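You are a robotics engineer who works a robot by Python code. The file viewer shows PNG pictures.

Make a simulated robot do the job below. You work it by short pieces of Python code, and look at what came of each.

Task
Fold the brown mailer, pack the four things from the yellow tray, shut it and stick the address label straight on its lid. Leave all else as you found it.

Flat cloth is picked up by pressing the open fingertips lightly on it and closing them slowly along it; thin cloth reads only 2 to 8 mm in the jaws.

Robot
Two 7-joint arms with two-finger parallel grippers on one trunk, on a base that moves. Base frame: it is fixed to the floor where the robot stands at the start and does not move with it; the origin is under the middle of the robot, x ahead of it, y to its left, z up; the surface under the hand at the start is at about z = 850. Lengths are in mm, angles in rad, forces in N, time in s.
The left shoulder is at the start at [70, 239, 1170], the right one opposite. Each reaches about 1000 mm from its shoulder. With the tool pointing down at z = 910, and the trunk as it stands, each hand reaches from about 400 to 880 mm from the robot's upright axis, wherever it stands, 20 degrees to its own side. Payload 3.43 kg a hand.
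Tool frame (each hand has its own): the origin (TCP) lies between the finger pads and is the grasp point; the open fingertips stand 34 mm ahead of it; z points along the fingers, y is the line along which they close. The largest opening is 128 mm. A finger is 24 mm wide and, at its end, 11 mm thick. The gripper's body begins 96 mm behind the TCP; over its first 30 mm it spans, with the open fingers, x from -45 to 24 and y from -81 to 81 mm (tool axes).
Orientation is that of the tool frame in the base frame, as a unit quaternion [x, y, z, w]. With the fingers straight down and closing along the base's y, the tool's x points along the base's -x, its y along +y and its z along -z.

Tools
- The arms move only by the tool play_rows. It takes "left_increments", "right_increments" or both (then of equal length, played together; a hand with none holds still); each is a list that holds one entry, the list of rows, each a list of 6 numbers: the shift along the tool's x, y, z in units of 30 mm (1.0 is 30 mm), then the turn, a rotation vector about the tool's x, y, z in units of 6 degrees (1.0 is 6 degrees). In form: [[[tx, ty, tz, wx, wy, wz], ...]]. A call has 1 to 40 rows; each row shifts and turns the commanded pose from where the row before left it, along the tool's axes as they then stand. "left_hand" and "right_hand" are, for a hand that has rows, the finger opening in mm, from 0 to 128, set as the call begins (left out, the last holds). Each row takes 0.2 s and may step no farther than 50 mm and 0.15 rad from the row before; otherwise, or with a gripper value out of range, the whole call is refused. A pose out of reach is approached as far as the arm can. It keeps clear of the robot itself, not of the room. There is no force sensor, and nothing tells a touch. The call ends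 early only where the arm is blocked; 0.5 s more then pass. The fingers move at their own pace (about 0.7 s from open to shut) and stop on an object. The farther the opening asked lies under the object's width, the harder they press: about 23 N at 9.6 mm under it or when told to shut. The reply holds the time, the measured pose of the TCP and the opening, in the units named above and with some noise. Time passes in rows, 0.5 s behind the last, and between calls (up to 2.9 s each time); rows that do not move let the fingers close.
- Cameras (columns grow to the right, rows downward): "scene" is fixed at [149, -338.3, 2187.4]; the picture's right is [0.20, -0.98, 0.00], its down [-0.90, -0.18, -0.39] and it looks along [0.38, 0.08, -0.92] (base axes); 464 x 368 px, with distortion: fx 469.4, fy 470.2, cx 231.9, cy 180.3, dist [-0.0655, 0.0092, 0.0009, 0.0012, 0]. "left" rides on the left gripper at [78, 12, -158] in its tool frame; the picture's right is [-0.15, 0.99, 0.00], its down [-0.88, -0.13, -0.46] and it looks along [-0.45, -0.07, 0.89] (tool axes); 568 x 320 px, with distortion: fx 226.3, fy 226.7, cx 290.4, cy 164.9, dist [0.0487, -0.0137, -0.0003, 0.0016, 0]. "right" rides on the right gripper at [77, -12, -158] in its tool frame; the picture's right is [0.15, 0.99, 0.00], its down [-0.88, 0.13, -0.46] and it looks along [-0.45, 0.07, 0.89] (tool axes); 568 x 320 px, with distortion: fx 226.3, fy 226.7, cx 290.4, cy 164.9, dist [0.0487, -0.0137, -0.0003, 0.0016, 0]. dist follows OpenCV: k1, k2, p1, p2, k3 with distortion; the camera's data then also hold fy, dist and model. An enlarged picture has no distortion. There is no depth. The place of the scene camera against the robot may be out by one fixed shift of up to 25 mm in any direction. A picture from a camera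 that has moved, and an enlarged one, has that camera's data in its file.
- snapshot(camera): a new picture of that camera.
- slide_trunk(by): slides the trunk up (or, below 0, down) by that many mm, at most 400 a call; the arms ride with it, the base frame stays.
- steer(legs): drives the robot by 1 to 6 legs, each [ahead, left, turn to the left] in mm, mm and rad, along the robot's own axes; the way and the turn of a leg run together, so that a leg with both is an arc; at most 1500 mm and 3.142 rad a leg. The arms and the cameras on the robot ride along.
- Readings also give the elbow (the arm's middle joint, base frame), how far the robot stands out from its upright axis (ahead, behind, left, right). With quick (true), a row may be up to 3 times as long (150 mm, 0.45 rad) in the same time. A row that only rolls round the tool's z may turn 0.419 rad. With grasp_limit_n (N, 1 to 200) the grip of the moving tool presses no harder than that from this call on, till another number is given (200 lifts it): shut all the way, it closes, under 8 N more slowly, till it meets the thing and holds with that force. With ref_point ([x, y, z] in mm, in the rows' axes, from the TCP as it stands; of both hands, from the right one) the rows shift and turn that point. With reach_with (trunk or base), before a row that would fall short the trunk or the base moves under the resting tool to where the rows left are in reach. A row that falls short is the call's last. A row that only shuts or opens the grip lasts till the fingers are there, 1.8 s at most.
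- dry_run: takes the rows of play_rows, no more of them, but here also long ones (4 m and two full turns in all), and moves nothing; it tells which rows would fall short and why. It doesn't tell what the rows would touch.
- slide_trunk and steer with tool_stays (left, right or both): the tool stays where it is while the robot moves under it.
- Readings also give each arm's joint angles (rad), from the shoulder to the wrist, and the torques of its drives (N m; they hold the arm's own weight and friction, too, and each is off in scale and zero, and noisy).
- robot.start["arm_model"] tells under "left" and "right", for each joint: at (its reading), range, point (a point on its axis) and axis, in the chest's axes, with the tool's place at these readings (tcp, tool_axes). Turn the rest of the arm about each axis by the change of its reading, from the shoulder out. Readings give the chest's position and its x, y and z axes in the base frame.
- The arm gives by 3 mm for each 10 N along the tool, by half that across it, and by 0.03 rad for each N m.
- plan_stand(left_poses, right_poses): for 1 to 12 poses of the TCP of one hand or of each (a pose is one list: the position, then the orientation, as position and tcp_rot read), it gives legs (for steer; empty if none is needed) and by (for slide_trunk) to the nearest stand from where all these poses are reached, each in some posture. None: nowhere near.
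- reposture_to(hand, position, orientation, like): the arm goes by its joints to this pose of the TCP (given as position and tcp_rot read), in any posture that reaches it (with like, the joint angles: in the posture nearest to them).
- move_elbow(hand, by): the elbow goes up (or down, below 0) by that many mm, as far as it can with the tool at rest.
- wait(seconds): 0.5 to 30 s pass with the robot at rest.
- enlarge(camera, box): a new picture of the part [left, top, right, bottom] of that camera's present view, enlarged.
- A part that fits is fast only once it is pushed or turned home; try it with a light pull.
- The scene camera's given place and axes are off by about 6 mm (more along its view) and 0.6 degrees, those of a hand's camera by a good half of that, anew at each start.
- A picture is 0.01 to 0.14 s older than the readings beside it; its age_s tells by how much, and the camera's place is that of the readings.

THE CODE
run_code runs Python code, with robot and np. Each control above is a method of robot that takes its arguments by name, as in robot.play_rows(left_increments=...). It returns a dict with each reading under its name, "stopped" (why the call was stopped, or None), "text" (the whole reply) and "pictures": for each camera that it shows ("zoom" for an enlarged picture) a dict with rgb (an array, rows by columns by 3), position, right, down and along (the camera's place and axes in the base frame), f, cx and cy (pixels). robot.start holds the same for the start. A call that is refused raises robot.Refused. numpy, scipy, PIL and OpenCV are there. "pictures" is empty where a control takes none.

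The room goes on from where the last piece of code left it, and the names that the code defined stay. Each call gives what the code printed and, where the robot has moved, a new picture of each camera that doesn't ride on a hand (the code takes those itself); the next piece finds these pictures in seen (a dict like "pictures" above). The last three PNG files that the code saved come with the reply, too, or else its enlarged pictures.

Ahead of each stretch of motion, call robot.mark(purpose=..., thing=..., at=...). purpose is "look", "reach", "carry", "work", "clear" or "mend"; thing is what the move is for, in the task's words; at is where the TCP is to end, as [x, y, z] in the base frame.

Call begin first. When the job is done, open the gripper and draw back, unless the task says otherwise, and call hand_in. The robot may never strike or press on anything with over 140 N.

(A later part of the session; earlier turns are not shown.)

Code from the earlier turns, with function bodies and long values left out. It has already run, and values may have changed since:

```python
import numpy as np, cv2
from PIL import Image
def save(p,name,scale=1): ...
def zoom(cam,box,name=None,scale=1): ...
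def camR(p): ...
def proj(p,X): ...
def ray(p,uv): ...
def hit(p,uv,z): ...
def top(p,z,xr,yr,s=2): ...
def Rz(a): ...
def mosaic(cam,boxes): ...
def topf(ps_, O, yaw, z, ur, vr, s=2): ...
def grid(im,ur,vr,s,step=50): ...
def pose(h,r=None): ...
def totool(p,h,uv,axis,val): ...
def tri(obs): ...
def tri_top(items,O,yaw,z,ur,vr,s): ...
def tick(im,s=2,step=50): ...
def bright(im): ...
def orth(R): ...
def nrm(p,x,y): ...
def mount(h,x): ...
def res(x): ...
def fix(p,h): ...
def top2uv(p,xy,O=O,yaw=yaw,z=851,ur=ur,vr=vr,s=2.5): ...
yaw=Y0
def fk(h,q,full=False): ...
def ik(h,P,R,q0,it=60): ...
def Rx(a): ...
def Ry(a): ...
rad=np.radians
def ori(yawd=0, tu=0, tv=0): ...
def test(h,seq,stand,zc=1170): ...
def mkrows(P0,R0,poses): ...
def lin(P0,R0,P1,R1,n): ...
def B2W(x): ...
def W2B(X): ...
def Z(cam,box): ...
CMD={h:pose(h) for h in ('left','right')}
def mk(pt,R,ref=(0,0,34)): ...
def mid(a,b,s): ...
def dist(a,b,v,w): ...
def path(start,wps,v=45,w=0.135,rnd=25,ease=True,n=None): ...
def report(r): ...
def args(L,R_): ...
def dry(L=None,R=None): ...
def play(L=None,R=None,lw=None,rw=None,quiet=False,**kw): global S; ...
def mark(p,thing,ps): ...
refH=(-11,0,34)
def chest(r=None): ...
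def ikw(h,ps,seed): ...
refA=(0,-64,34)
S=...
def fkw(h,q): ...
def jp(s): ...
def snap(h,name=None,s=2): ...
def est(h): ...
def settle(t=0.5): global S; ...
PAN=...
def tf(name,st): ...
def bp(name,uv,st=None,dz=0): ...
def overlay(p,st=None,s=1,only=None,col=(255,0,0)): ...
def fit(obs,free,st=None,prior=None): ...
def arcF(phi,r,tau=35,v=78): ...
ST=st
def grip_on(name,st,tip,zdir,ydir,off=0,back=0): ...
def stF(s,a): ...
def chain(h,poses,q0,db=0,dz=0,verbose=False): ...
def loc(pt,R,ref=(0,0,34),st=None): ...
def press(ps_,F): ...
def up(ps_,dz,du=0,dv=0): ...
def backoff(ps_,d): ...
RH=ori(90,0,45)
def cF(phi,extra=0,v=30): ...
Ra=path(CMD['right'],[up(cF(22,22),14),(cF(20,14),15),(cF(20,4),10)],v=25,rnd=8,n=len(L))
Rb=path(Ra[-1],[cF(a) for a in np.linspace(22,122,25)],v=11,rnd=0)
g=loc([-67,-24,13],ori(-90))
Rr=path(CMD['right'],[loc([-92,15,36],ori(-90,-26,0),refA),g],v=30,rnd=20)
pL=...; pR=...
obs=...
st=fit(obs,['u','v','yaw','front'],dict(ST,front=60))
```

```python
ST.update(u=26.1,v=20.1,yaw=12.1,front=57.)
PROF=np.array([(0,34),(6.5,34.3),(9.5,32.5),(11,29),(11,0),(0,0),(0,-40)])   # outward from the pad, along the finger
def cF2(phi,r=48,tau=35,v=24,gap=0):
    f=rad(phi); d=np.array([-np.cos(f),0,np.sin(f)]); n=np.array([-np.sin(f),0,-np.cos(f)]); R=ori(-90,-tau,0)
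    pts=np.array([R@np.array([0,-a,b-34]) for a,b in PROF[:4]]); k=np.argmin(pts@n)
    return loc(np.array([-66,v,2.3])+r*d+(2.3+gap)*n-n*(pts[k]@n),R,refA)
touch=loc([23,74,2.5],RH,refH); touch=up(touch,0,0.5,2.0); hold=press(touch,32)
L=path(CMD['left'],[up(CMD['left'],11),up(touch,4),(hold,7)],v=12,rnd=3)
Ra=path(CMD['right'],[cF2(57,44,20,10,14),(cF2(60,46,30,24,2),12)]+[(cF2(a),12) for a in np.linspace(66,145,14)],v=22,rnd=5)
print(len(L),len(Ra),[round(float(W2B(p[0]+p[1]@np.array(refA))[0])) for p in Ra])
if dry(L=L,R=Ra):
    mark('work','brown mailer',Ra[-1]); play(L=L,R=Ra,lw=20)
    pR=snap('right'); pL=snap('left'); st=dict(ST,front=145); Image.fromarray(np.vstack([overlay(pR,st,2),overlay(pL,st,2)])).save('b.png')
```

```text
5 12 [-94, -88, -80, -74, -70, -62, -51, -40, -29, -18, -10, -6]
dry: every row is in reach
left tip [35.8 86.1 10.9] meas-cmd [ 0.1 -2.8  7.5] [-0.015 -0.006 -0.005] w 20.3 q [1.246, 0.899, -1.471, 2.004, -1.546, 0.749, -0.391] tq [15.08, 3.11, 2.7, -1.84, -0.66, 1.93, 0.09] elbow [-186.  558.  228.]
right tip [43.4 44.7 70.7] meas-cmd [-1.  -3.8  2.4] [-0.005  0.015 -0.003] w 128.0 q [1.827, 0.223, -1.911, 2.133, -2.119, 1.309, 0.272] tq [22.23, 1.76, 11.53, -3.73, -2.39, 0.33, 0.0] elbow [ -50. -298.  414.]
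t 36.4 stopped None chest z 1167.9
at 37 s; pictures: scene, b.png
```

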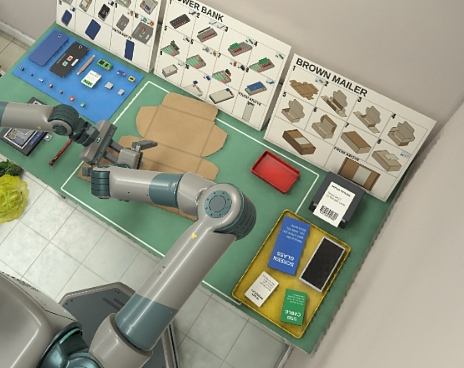

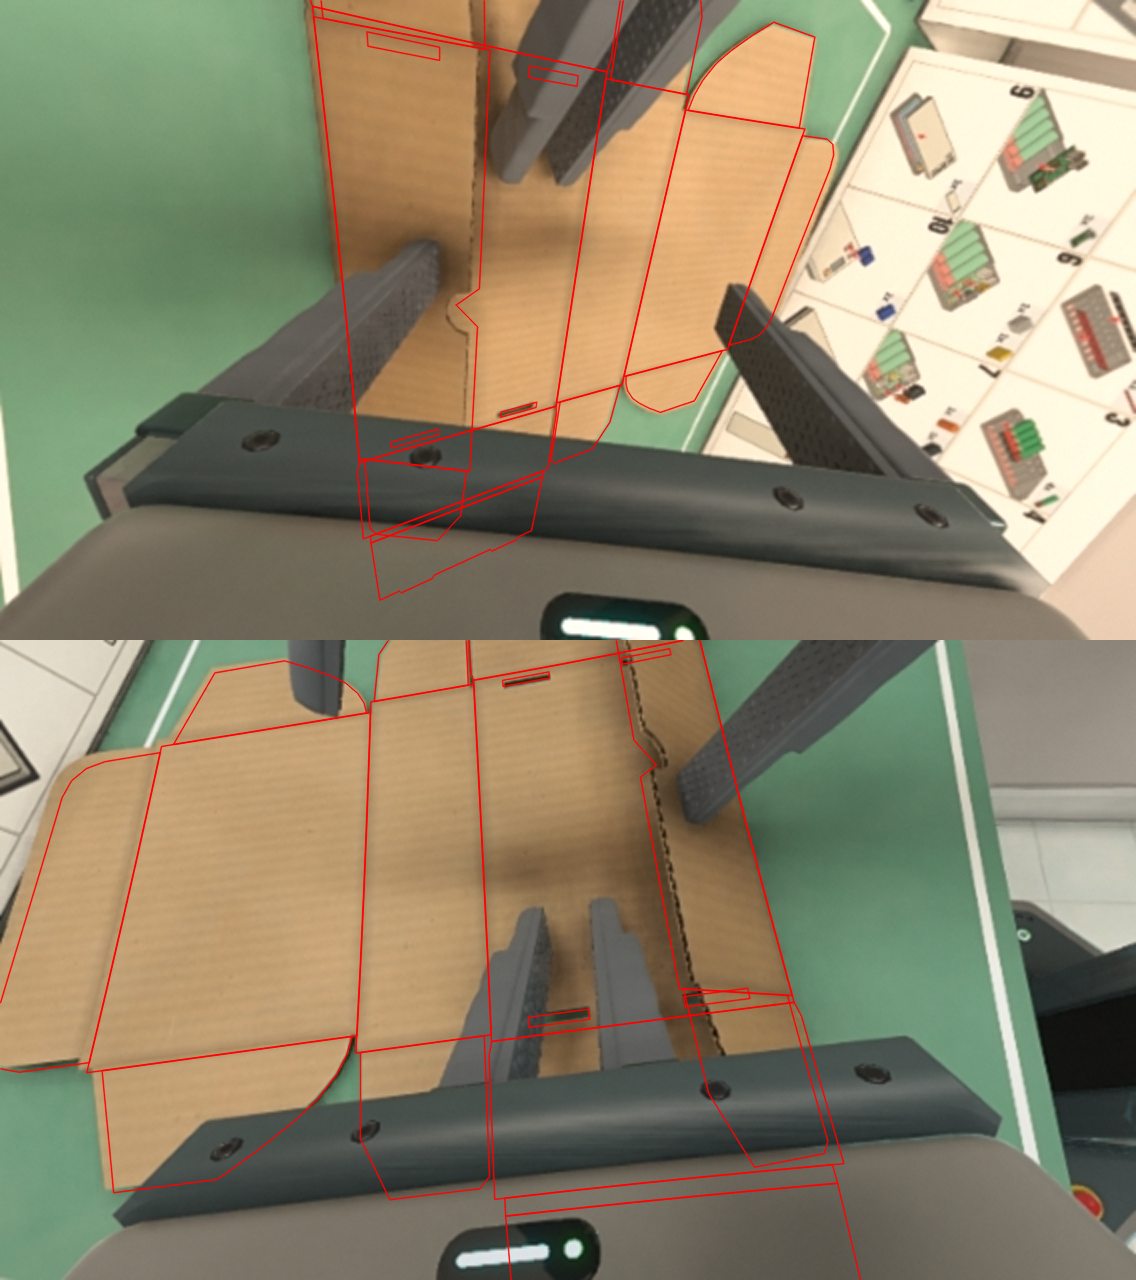

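```python
mark('work','brown mailer',cF2(178))
for a in ((151,157),(163,169),(174,179)):
    r=play(R=[cF2(x) for x in a],quiet=True)
    P,R=pose('right'); d=Rz(-yaw)@(P+R@np.array(refA)-CMD['right'][0]-CMD['right'][1]@np.array(refA)); print(a,d.round(1),r['right_joint torques'])
    if d[2]>6.5: break
pR=snap('right'); pL=snap('left'); st=dict(ST,front=170); Image.fromarray(np.vstack([overlay(pR,st,2),overlay(pL,st,2)])).save('b.png')
```

```text
(151, 157) [-4.9 -4.1  7. ] [20.46, 1.87, 8.62, -4.88, -2.5, 0.13, -0.07]
at 38 s; pictures: scene, b.png
```

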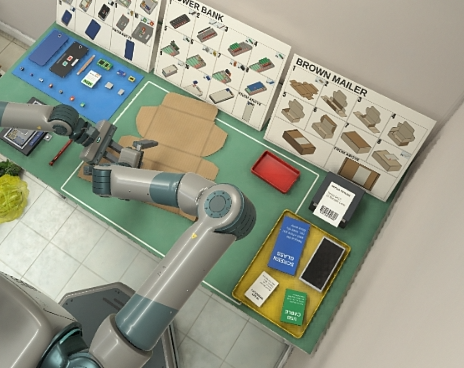

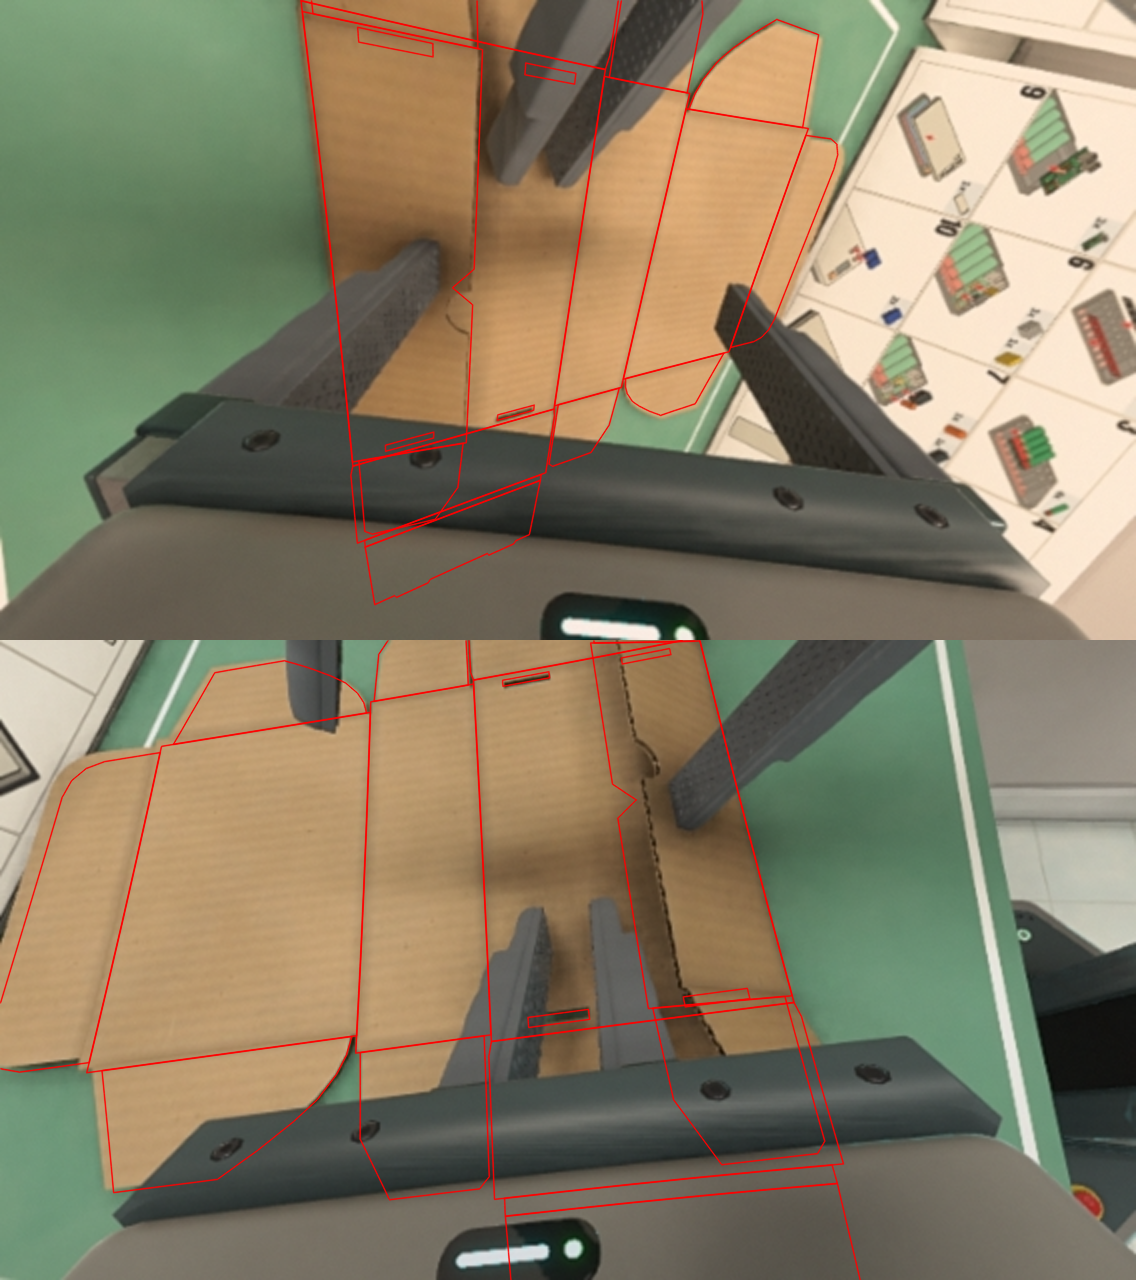

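```python
for a in ((163,169),(175,181)):
    r=play(R=[cF2(x) for x in a],quiet=True)
    P,R=pose('right'); d=Rz(-yaw)@(P+R@np.array(refA)-CMD['right'][0]-CMD['right'][1]@np.array(refA)); print(a,d.round(1),r['right_joint torques'])
    if d[2]>10: break
pR=snap('right'); pL=snap('left'); st=dict(ST,front=170); Image.fromarray(np.vstack([overlay(pR,st,2),overlay(pL,st,2)])).save('b.png')
```

```text
(163, 169) [-4.3 -4.2 10. ] [16.88, -0.71, 5.82, -4.36, -2.08, -0.22, 0.08]
at 40 s; pictures: scene, b.png
```

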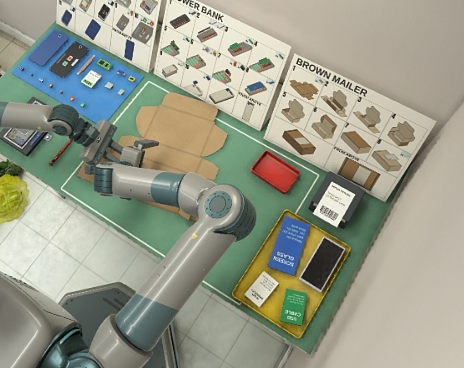

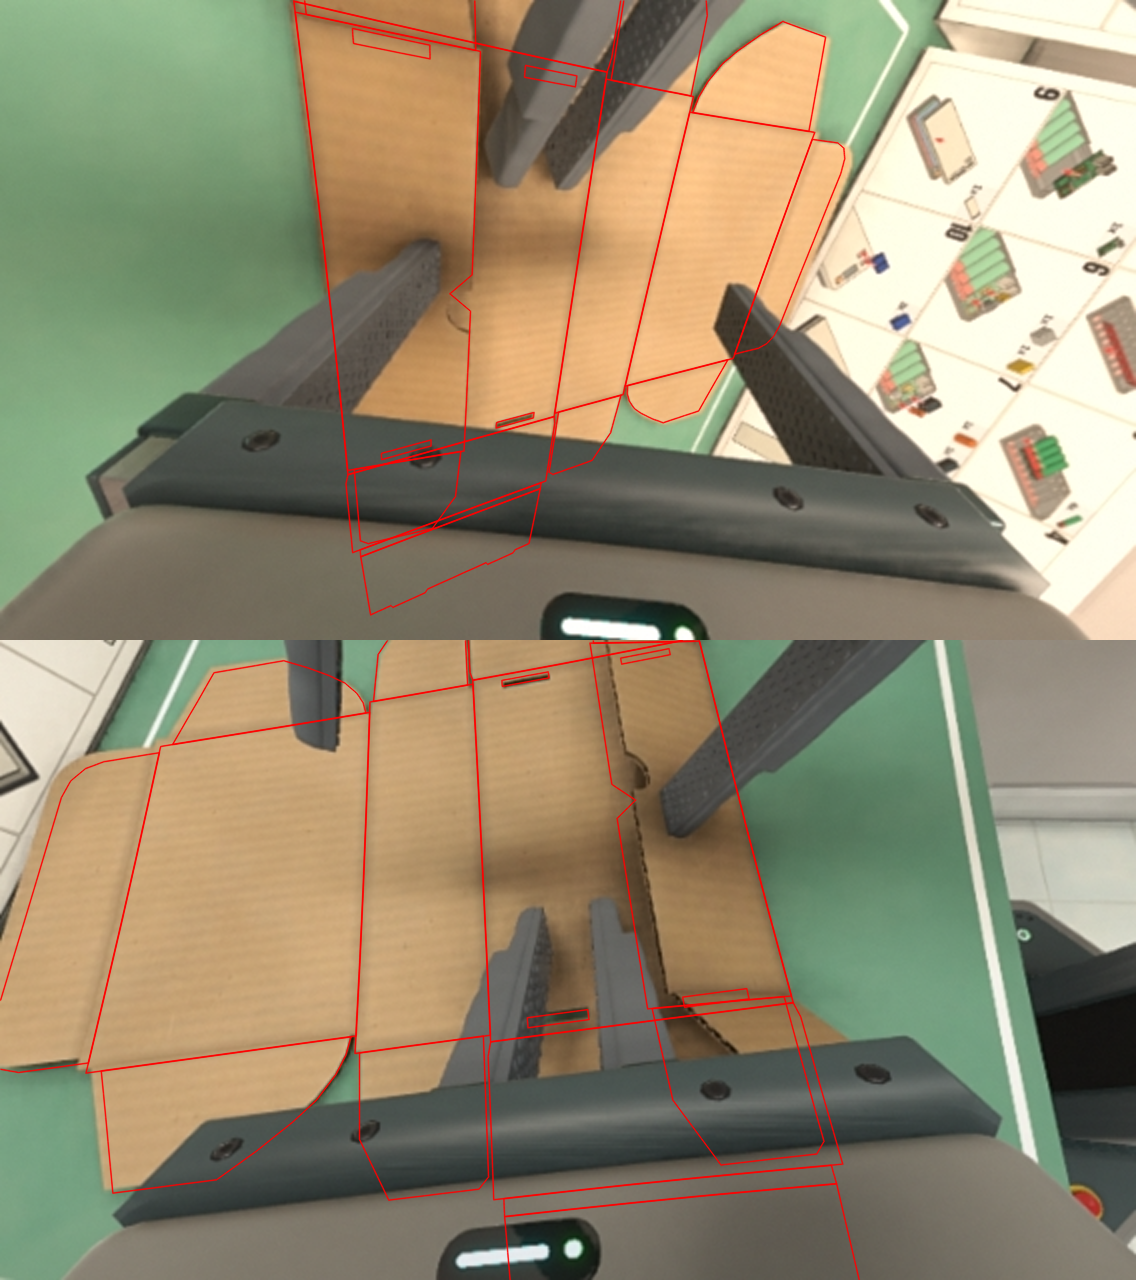

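```python
zoom('left',[280,130,450,226],'a.png',2.5)
zoom('scene',[60,115,160,200],'b.png',3)
zoom('right',[130,0,320,107],'c.png',2.5);
obs=[(pL,2,'front',(-128.5,104.7),(667,995-640)),(pL,2,'front',(-128.5,10),(632,793-640)),(pL,2,'front',(-128.5,-10),(624,755-640))]
st=fit(obs,['front'],dict(ST,front=160))
```

```text
{'front': 152.7} res mm [-0.9  0.2 -1.4 -1.3 -0.5 -0.6]
at 41 s; pictures: a.png, b.png, c.png
```

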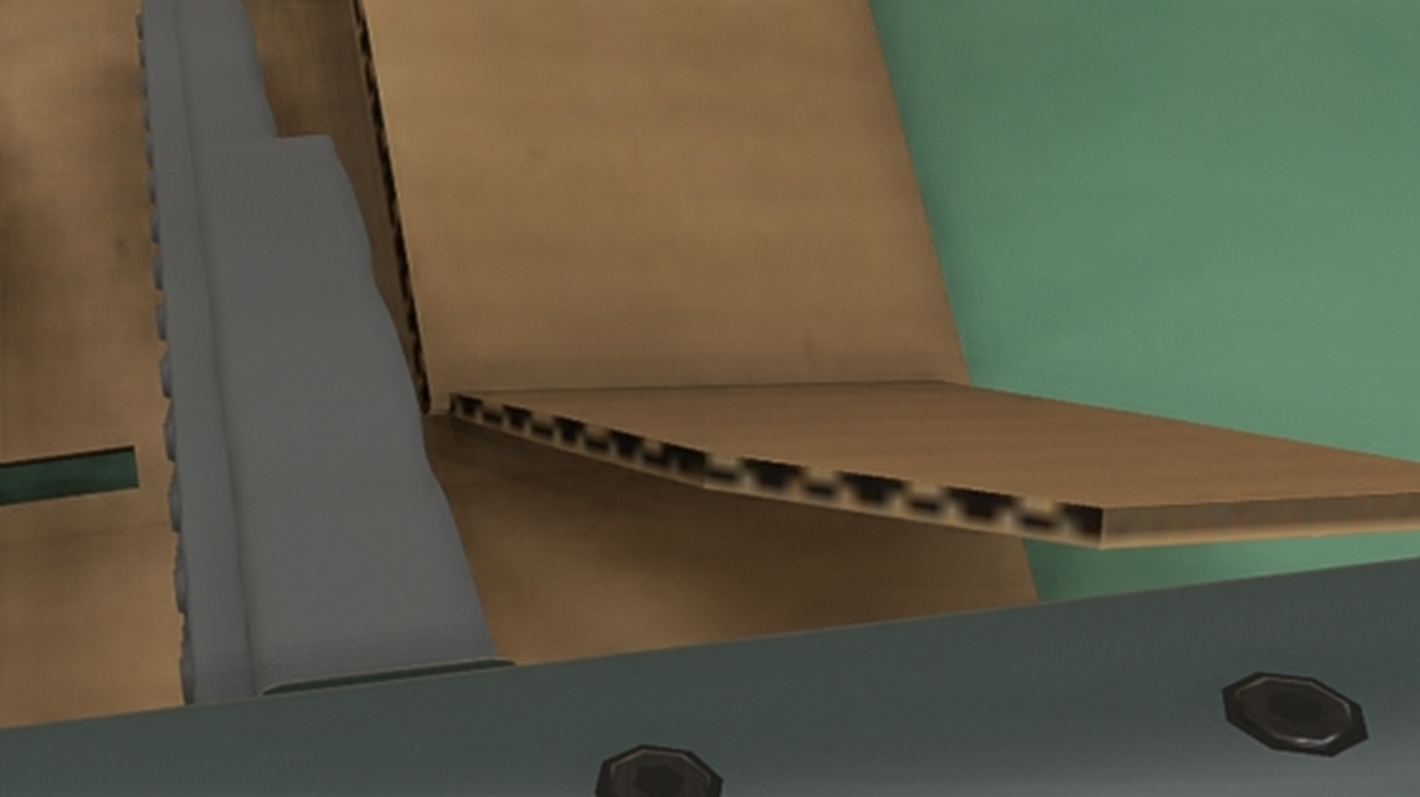

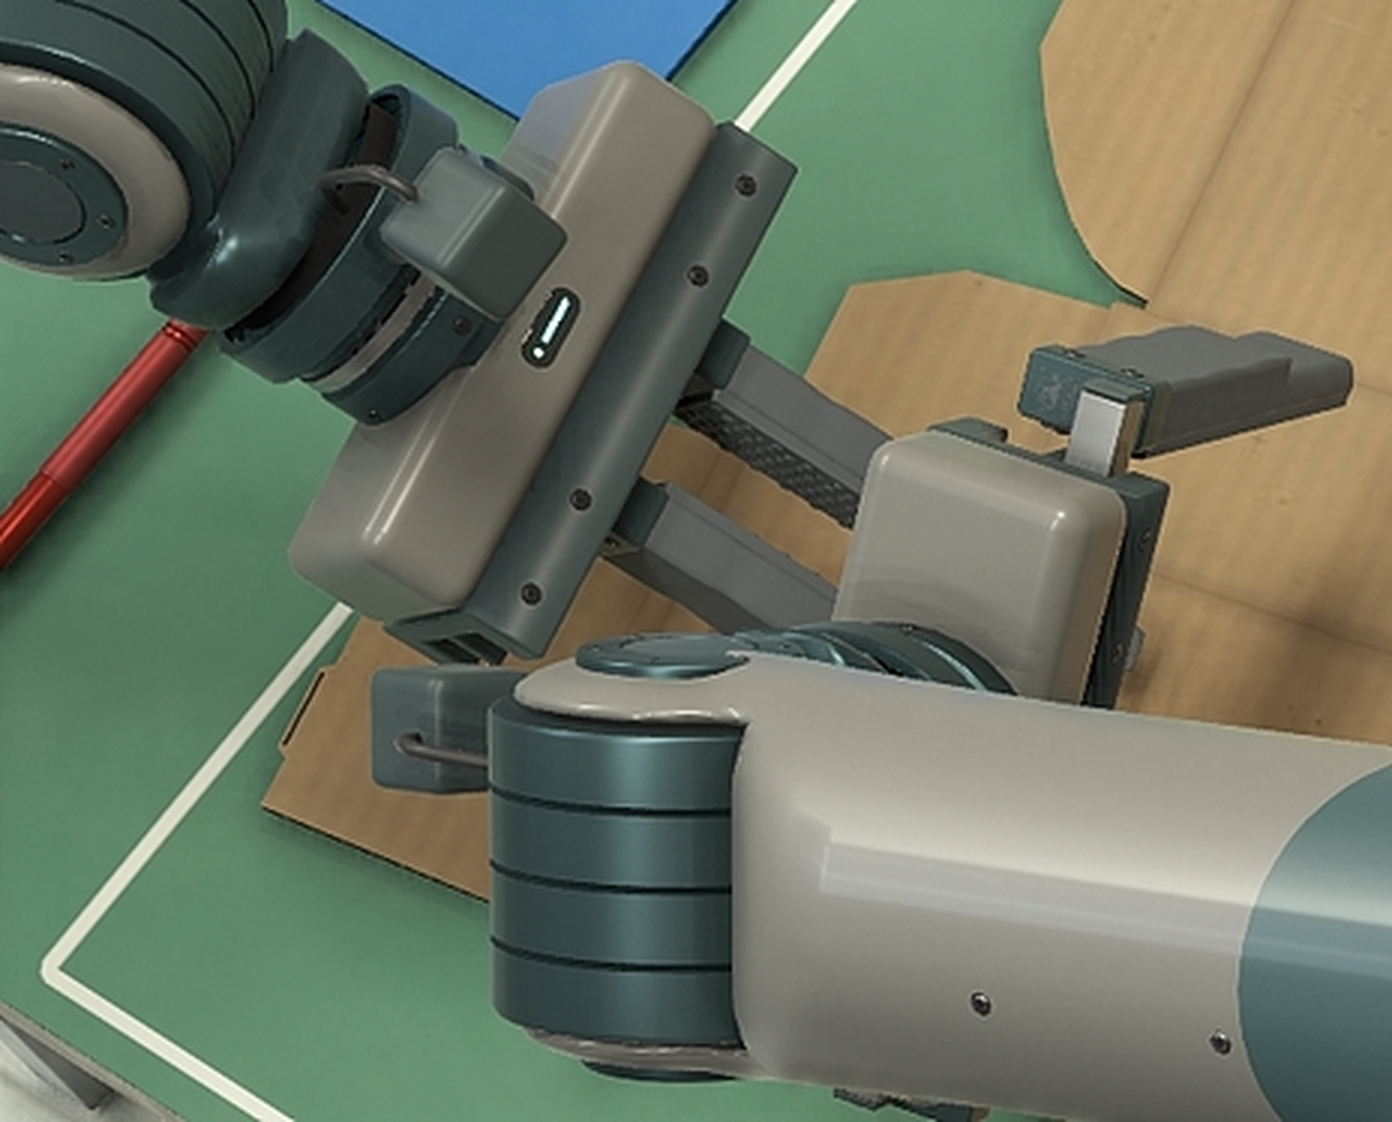

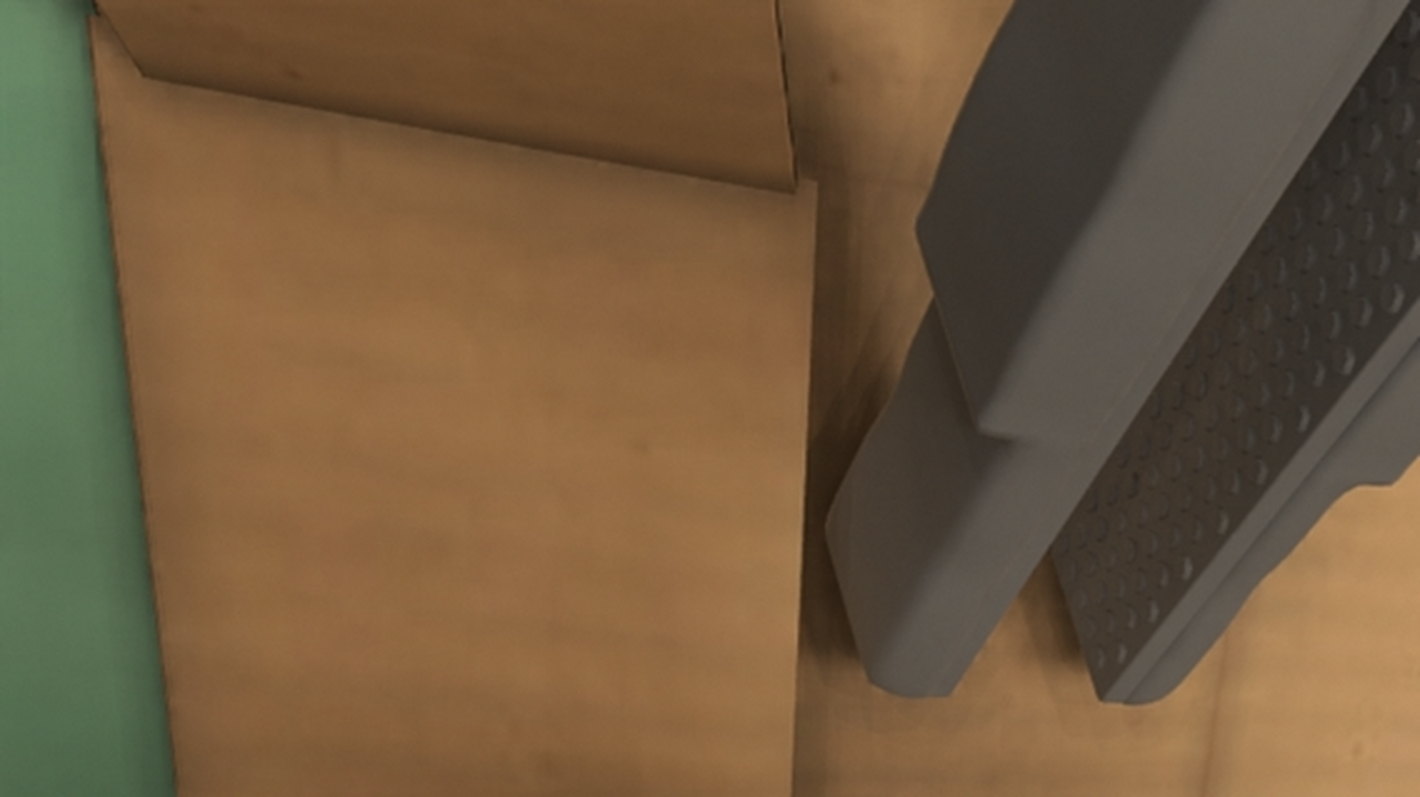

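```python
pz=Z('left',[280,130,450,226])
st=fit([(pz,2.5,'earFL',(-124.5,141.7),(705,487)),(pz,2.5,'earFL',(-110.7,166.3),(1100,547)),(pz,2.5,'front',(-128.5,104.7),(425,413))],['front','earFL'],dict(ST,front=153,earFL=-50))
g=loc([-67,-24,13],ori(-90))
Rr=path(CMD['right'],[cF2(145),cF2(115),cF2(85,46,30),cF2(60,42,20,5,6),g],v=22,rnd=8)
if dry(R=Rr):
    mark('reach','brown mailer',g); play(R=Rr)
    pR=snap('right'); pL=snap('left'); st=dict(ST,front=74); Image.fromarray(np.vstack([overlay(pR,st,2),overlay(pL,st,2)])).save('b.png')
```

```text
{'front': 157.8, 'earFL': -64.9} res mm [-0.5 -0.1  0.4  0.1 -0.  -0. ]
dry: every row is in reach
left tip [35.8 87.4  9.3] meas-cmd [ 0.1 -1.5  5.9] [-0.015 -0.006 -0.005] w 20.3 q [1.244, 0.899, -1.471, 2.005, -1.548, 0.747, -0.391] tq [14.39, 4.14, 2.16, -1.85, -0.77, 1.78, 0.17] elbow [-187.  560.  228.]
right tip [-34.6 -20.5  14.7] meas-cmd [-0.2 -3.2  1.7] [ 0.002 -0.001  0.   ] w 128.1 q [1.756, 0.332, -1.887, 1.991, -1.515, 1.269, -0.155] tq [24.29, -0.28, 12.89, -1.17, -0.27, 0.33, 0.11] elbow [ -56. -344.  384.]
t 43.1 stopped None chest z 1170.0
at 43 s; pictures: scene, b.png
```

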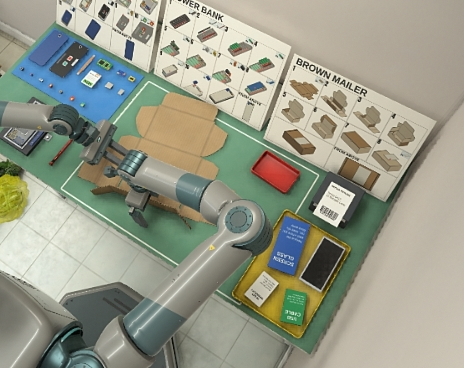

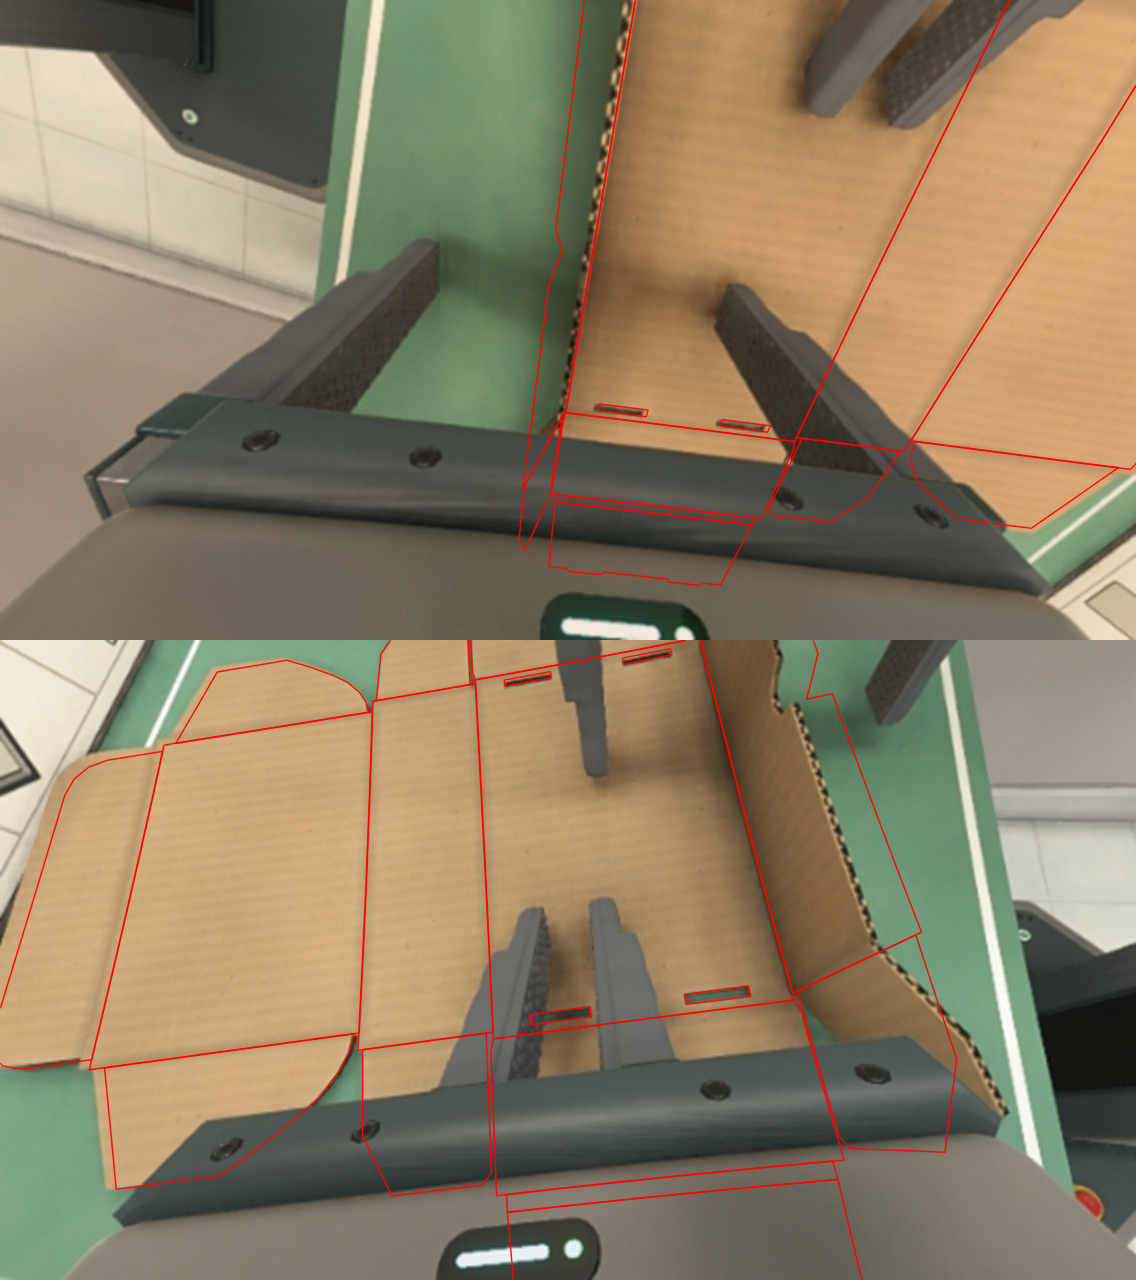

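```python
obs=[(pL,2,'front',(-128.5,104.7),(872,949-640)),(pL,2,'front',(-128.5,10),(792,705-640)),(pL,2,'earFL',(-110.7,166.3),(1004,1113-640)),(pL,2,'earFL',(-124.5,141.7),(960,1040-640)),
(pL,2,'floor',(34.9,-101.3),(527,679-640)),(pL,2,'floor',(-34.9,-101.3),(646,657-640)),(pL,2,'floor',(-34.9,101.3),(717,995-640)),(pL,2,'floor',(-66,107.7),(795,998-640)),(pL,2,'back',(128.7,104.7),(358,1050-640))]
st=fit(obs,['u','v','yaw','front','earFL'],dict(ST,front=85,earFL=-20))
zoom('scene',[80,110,240,250],'a.png',3);
```

```text
{'u': 26.2, 'v': 20.7, 'yaw': 11.9, 'front': 88.8, 'earFL': -29.8} res mm [-1.6 -3.6 -1.5 -3.3  0.9  2.3  2.3  0.6  0.2 -0.   0.6 -0.1 -0.5  0.6
 -0.8  1.6 -0.8  0.2]
at 43 s; pictures: a.png
```

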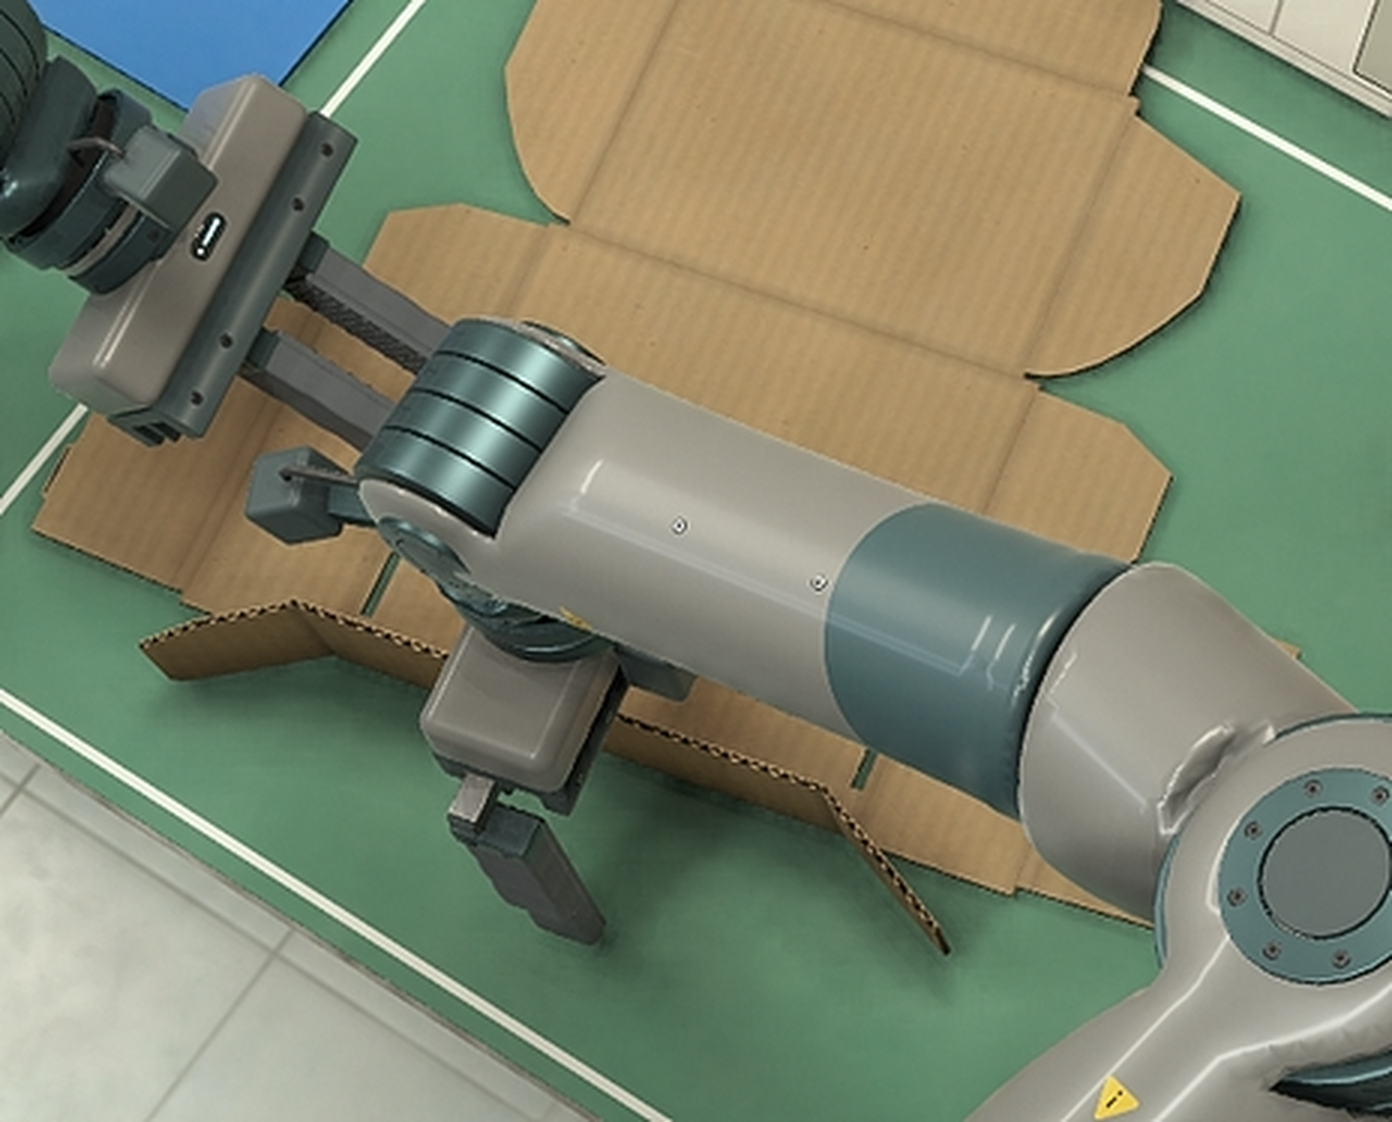

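```python
def bp(name,uv,st=None,dz=1.15):
    R,t=tf(name,st or ST); return R@np.array([uv[0],uv[1],dz])+t
def grip_on(name,st,tip,zdir,ydir,off=0,back=0):
    R,t=tf(name,st); z=np.array(zdir,float); z/=np.linalg.norm(z); y=np.array(ydir,float); Rt=np.c_[np.cross(y,z),y,z]
    return mk(R@(np.array([tip[0],tip[1],0])+off*y-back*z)+t,R@Rt)
ST.update(u=26.2,v=20.7,yaw=11.9,z=1.15,front=89.,earFL=-30.,earFR=-30.)
def tipped(uf,vf,zf,beta,yw,**kw):
    st=dict(ST,yaw=yw,pitch=-beta,u=0,v=0,z=0,**kw); c=bp('floor',(-66,0),st,0)
    st.update(u=uf-c[0],v=vf-c[1],z=zf-c[2]); return st
def gFront(st): return grip_on('front',dict(st,front=90),(-66-13,-24),(1,0,0),(0,0,1))
def gBack(st,off=0,back=0,ps=45): return grip_on('back',st,(97,82),(-np.sin(rad(ps)),-np.cos(rad(ps)),0),(0,0,-1),off,back)
def folded(alpha,uc,vc,zc,yw):
    st=dict(ST,yaw=yw,pitch=0,u=0,v=0,z=0,back=alpha); c=bp('floor',(66,0),st,0); st.update(u=uc-c[0],v=vc-c[1],z=zc-c[2]); return st
print((Rz(-yaw)@gBack(folded(90,41,0,1,0))[1]-ori(90,0,45)).round(2))
for uf,beta,yw in ((-85,25,12),(-75,30,12),(-85,25,22),(-85,20,25)):
    sH=tipped(uf,-5,20,beta,yw)
    seqR=lin(*CMD['right'],*gFront(sH),6)
    seqL=lin(*CMD['left'],*gBack(sH,0,85),8)+[gBack(sH)]+[gBack(folded(a,41,0,2,0)) for a in (60,80,100,120,143,90)]
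    print(uf,beta,yw,chain('right',seqR,S['right_joint angles'])[:4],chain('left',seqL,S['left_joint angles'],verbose=(beta==25 and yw==12))[:4])
```

```text
[[-0.    2.   -0.  ]
 [ 1.41 -0.   -0.  ]
 [-1.41 -0.    0.  ]]
[ 1.17  0.93 -1.41  1.94 -1.37  0.7  -0.88] 0.0 [  4. 307. 185.] [-205.  571.  216.]
[ 1.08  0.94 -1.29  1.86 -1.15  0.74 -1.39] 0.0 [ 21. 335. 175.] [-217.  574.  197.]
[ 0.99  0.92 -1.15  1.75 -0.97  0.86 -1.85] 0.0 [ 44. 359. 167.] [-221.  568.  175.]
[ 0.94  0.86 -1.03  1.62 -0.86  1.04 -2.23] 0.0 [ 74. 378. 162.] [-214.  554.  157.]
[ 0.93  0.8  -0.95  1.47 -0.81  1.25 -2.55] 0.0 [108. 392. 161.] [-198.  534.  146.]
[ 0.96  0.71 -0.88  1.32 -0.8   1.48 -2.84] 0.0 [144. 399. 166.] [-175.  508.  142.]
[ 0.92  0.53 -0.54  1.15 -1.03  1.82 -2.98] 0.0 [180. 401. 177.] [-149.  448.  112.]
[ 0.98  0.4  -0.38  0.96 -1.19  1.99 -2.98] 25.0 [215. 400. 192.] [-117.  402.  124.]
[ 0.81  0.31 -0.29  1.25 -1.27  1.99 -2.98] 5.2 [172. 329. 169.] [-146.  369.   61.]
[ 0.83  0.33 -0.44  1.4  -1.54  1.91 -2.98] 0.1 [152. 273. 194.] [-144.  373.   65.]
[ 0.77  0.48 -0.53  1.71 -1.59  1.66 -2.98] 0.1 [ 79. 273. 220.] [-175.  430.   63.]
[ 0.8   0.72 -0.77  1.98 -1.68  1.25 -2.98] 0.2 [  2. 273. 220.] [-207.  510.  101.]
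[ 1.37  0.96 -1.71  2.19 -2.1   0.5  -2.98] 1.0 [-70. 274. 194.] [-200.  579.  261.]
[ 1.14  1.   -1.67  2.32 -2.84  0.53 -2.98] 21.9 [-138.  271.  137.] [-232.  589.  208.]
[ 1.29  0.84 -1.44  1.85 -1.25  0.91 -2.98] 2.3 [ 43. 276. 222.] [-166.  542.  238.]
-85 25 12 (np.float64(0.0), np.float64(0.04), 276, -351) (np.float64(282.4), np.float64(0.02), 61, 369)
-75 30 12 (np.float64(4.3), np.float64(0.02), 265, -351) (np.float64(282.4), np.float64(0.02), 63, 370)
-85 25 22 (np.float64(0.0), np.float64(0.04), 276, -369) (np.float64(282.4), np.float64(0.02), 32, 373)
-85 20 25 (np.float64(0.0), np.float64(0.11), 285, -376) (np.float64(282.4), np.float64(0.02), 22, 374)
at 43 s; pictures: none, as the robot has not moved
```

```python
def gBack(st,off=0,back=0,ps=45): return grip_on('back',st,(97,82),(-np.sin(rad(ps)),-np.cos(rad(ps)),0),(0,0,1),off,back)
for uf,beta,yw in ((-85,25,12),(-75,28,12),(-85,25,22),(-85,20,25),(-90,22,15)):
    sH=tipped(uf,-5,20,beta,yw)
    seqR=lin(*CMD['right'],*gFront(sH),6)
    seqL=lin(*CMD['left'],*gBack(sH,0,85),8)+[gBack(sH)]+[gBack(folded(a,41,0,2,0)) for a in (60,80,100,120,143,120,90)]
    print(uf,beta,yw,chain('right',seqR,S['right_joint angles'])[:4],chain('left',seqL,S['left_joint angles'],verbose=(beta==25 and yw==12))[:4])
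```

```text
[ 1.26  0.88 -1.46  1.88 -1.32  0.84 -0.51] 0.0 [ 28. 292. 205.] [-182.  556.  232.]
[ 1.27  0.86 -1.43  1.77 -1.13  0.96 -0.57] 0.0 [ 59. 309. 212.] [-176.  551.  234.]
[ 1.27  0.84 -1.4   1.65 -0.99  1.08 -0.6 ] 0.0 [ 89. 325. 216.] [-168.  544.  234.]
[ 1.28  0.81 -1.39  1.53 -0.87  1.21 -0.6 ] 0.0 [118. 340. 217.] [-159.  534.  235.]
[ 1.29  0.77 -1.39  1.4  -0.77  1.34 -0.59] 0.0 [145. 356. 215.] [-148.  523.  235.]
[ 1.3   0.73 -1.39  1.27 -0.67  1.47 -0.57] 0.0 [170. 371. 210.] [-137.  509.  235.]
[ 1.31  0.69 -1.4   1.13 -0.58  1.6  -0.53] 0.0 [193. 385. 203.] [-126.  494.  235.]
[ 1.32  0.64 -1.41  0.98 -0.5   1.73 -0.48] 0.0 [213. 399. 195.] [-114.  477.  235.]
[ 1.26  0.66 -1.42  1.25 -0.51  1.49 -0.41] 0.0 [172. 329. 169.] [-124.  485.  216.]
[ 1.29  0.64 -1.43  1.39 -0.88  1.31 -0.77] 0.0 [152. 273. 194.] [-116.  477.  224.]
[ 1.3   0.77 -1.44  1.71 -1.11  1.03 -0.77] 0.0 [ 80. 273. 221.] [-148.  523.  237.]
[ 1.3   0.88 -1.48  1.98 -1.47  0.77 -0.69] 0.0 [  3. 273. 221.] [-180.  557.  242.]
[ 1.21  0.96 -1.51  2.19 -2.05  0.6  -0.46] 0.0 [-70. 273. 194.] [-211.  579.  227.]
[ 0.87  0.99 -1.33  2.31 -2.76  0.56 -0.31] 0.0 [-136.  273.  136.] [-261.  587.  156.]
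[ 1.23  0.96 -1.52  2.19 -2.05  0.59 -0.46] 0.0 [-70. 273. 194.] [-210.  579.  229.]
[ 1.37  0.83 -1.56  1.85 -1.22  0.84 -0.77] 0.0 [ 41. 273. 224.] [-161.  542.  260.]
-85 25 12 (np.float64(0.0), np.float64(0.04), 276, -351) (np.float64(0.0), np.float64(0.1), 136, 477)
-75 28 12 (np.float64(0.0), np.float64(0.04), 270, -351) (np.float64(0.0), np.float64(0.1), 136, 477)
-85 25 22 (np.float64(0.0), np.float64(0.04), 276, -369) (np.float64(0.0), np.float64(0.12), 136, 476)
-85 20 25 (np.float64(0.0), np.float64(0.11), 285, -376) (np.float64(0.0), np.float64(0.12), 136, 476)
-90 22 15 (np.float64(0.0), np.float64(0.07), 282, -354) (np.float64(0.0), np.float64(0.1), 136, 476)
at 43 s; pictures: none, as the robot has not moved
```

```python
from matplotlib.path import Path as MP
```

```text
Traceback (most recent call last):
  File "code48", line 2, in <module>
    from matplotlib.path import Path as MP
ModuleNotFoundError: No module named 'matplotlib'
at 43 s; pictures: none, as the robot has not moved
```

```python
SAMP={}
for k,v_ in PAN.items():
    ol=np.array(v_[3],np.float32); pts=[np.linspace(ol[i],ol[(i+1)%len(ol)],max(2,int(np.linalg.norm(ol[i]-ol[(i+1)%len(ol)])/4))) for i in range(len(ol))]
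    g_=[(a,b) for a in np.arange(ol[:,0].min(),ol[:,0].max(),6) for b in np.arange(ol[:,1].min(),ol[:,1].max(),6) if cv2.pointPolygonTest(ol,(float(a),float(b)),False)>0]
    SAMP[k]=np.vstack(pts+([np.array(g_)] if g_ else []))
def boxes(h,w):
    s=12 if h=='left' else -12; b={}
    for n,sg in (('+',1),('-',-1)):
        b['tip'+n]=((0,sg*(w/2+5.5),15),(12,5.5,19)); b['shank'+n]=((0,sg*(w/2+9),-50),(13,9,46))
    b['body']=((-10.5,0,-120),(34.5,max(68,w/2+18),24)); b['wrist']=((0,0,-215),(48,48,75)); b['cam']=((76,s,-168),(24,22,24))
    return b
def clear(h,ps_,w,st,skip=()):
    P=W2B(ps_[0]); R=Rz(-yaw)@ps_[1]; out=[]
    for k in PAN:
        if k in skip: continue
        Rk,t=tf(k,st); X=(np.c_[SAMP[k],np.zeros(len(SAMP[k]))]@Rk.T+t-P)@R
        for n,(c,e) in boxes(h,w).items():
            d=np.abs(X-c)-e; sd=np.linalg.norm(np.maximum(d,0),axis=1)+np.minimum(d.max(1),0); out.append((round(float(sd.min()-1.15),1),n,k))
    if 'table' not in skip:
        for n,(c,e) in boxes(h,w).items(): out.append((round(float((P+R@np.array(c))[2]-np.abs(R[2])@np.array(e)),1),n,'table'))
    return sorted(out)
def hands(pl_,wl,pr_,wr):
    best=(1e9,)
    g=np.array([(a,b,c) for a in (-1,-.5,0,.5,1) for b in (-1,-.5,0,.5,1) for c in (-1,-.5,0,.5,1)])
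    for n,(c,e) in boxes('left',wl).items():
        X=((g*e+c)@pl_[1].T+pl_[0]-pr_[0])@pr_[1]
        for m,(c2,e2) in boxes('right',wr).items():
            d=np.abs(X-c2)-e2; best=min(best,(round(float((np.linalg.norm(np.maximum(d,0),axis=1)+np.minimum(d.max(1),0)).min()),1),n,m))
    return best
def stmid(a,b,s): return {k:a[k]+(b[k]-a[k])*s for k in a}
CMD['right']=est('right')
sH=tipped(-85,-8,20,22,14)
g0=gFront(ST); ss=[0]*5+list((1-np.cos(np.linspace(0,np.pi,8)[1:]))/2)
Rr=[mid(CMD['right'],g0,0.5)]+[g0]*4+[gFront(stmid(ST,sH,s)) for s in ss[5:]]
preB=gBack(sH,0,122)
L=path(CMD['left'],[up(CMD['left'],25,0,12),up(mid(CMD['left'],preB,0.4),75,0,30),up(preB,35,0,15),preB],v=40,rnd=25,n=12)
print(len(L),len(Rr))
for i in range(len(L)): print(i,clear('left',L[i],30,stmid(ST,sH,ss[min(i,len(ss)-1)]))[0],hands(L[i],30,Rr[min(i,len(Rr)-1)],0))
print(clear('left',gBack(sH),30,sH)[:4], clear('left',gBack(folded(143,41,0,2,0)),2.3,folded(143,41,0,2,0),('back','earBL'))[:5])
dry(L=L,R=Rr)
```

```text
12 12
0 (5.5, 'tip+', 'floor') (70.8, 'cam', 'cam')
1 (31.9, 'tip-', 'floor') (97.9, 'body', 'cam')
2 (52.7, 'tip-', 'outL') (114.9, 'tip+', 'body')
3 (74.1, 'tip-', 'earBL') (120.2, 'tip+', 'body')
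4 (90.7, 'tip-', 'earBL') (125.4, 'tip+', 'cam')
5 (94.4, 'tip-', 'earBL') (139.7, 'tip+', 'cam')
6 (86.4, 'tip-', 'earBL') (167.3, 'tip+', 'cam')
7 (73.3, 'tip-', 'earBL') (194.6, 'tip+', 'body')
8 (56.8, 'tip-', 'flapL') (225.4, 'tip+', 'body')
9 (32.9, 'tip-', 'flapL') (255.9, 'tip+', 'body')
10 (14.2, 'tip-', 'flapL') (272.2, 'tip+', 'body')
11 (16.6, 'tip+', 'flapL') (273.5, 'tip+', 'body')
[(5.7, 'body', 'flapL'), (13.8, 'shank+', 'back'), (13.8, 'shank+', 'earBL'), (13.8, 'shank+', 'flapL')] [(-0.0, 'shank+', 'flapL'), (-0.0, 'shank-', 'flapL'), (0.0, 'tip+', 'lid'), (0.0, 'tip-', 'lid'), (0.9, 'tip+', 'flapL')]
dry: every row is in reach
at 43 s; pictures: scene
```

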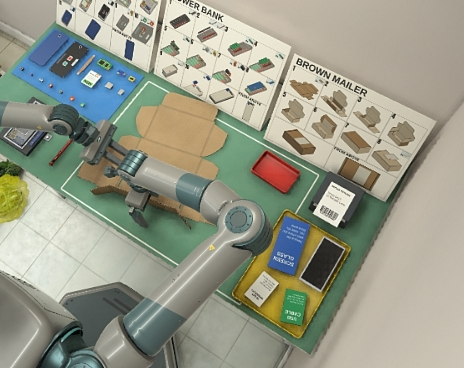

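```python
mark('carry','brown mailer',Rr[-1]); play(L=L,R=Rr,lw=36,rw=0)
ST=sH
def look(st=None,name='b.png'):
    global pR,pL
    pR=snap('right'); pL=snap('left'); Image.fromarray(np.vstack([overlay(pR,st,2),overlay(pL,st,2)])).save(name)
look()
```

```text
left tip [ 99.3 208.3 112.2] meas-cmd [ 0.7 -2.8 -1.3] [-0.002  0.004  0.002] w 35.8 q [1.3, 0.644, -1.361, 0.874, -0.499, 1.813, -0.461] tq [30.56, 3.37, 7.14, -0.04, 0.81, 0.16, 0.15] elbow [-112.  475.  231.]
right tip [-80.8 -33.6  29.3] meas-cmd [ 3.2 -1.1 -2.7] [0.    0.005 0.001] w 2.7 q [1.801, 0.342, -1.943, 2.449, -2.037, 1.339, 0.379] tq [20.69, 1.0, 11.43, 0.03, -0.86, 0.53, 0.07] elbow [ -57. -348.  403.]
t 46.1 stopped None chest z 1168.6
at 46 s; pictures: scene, b.png
```

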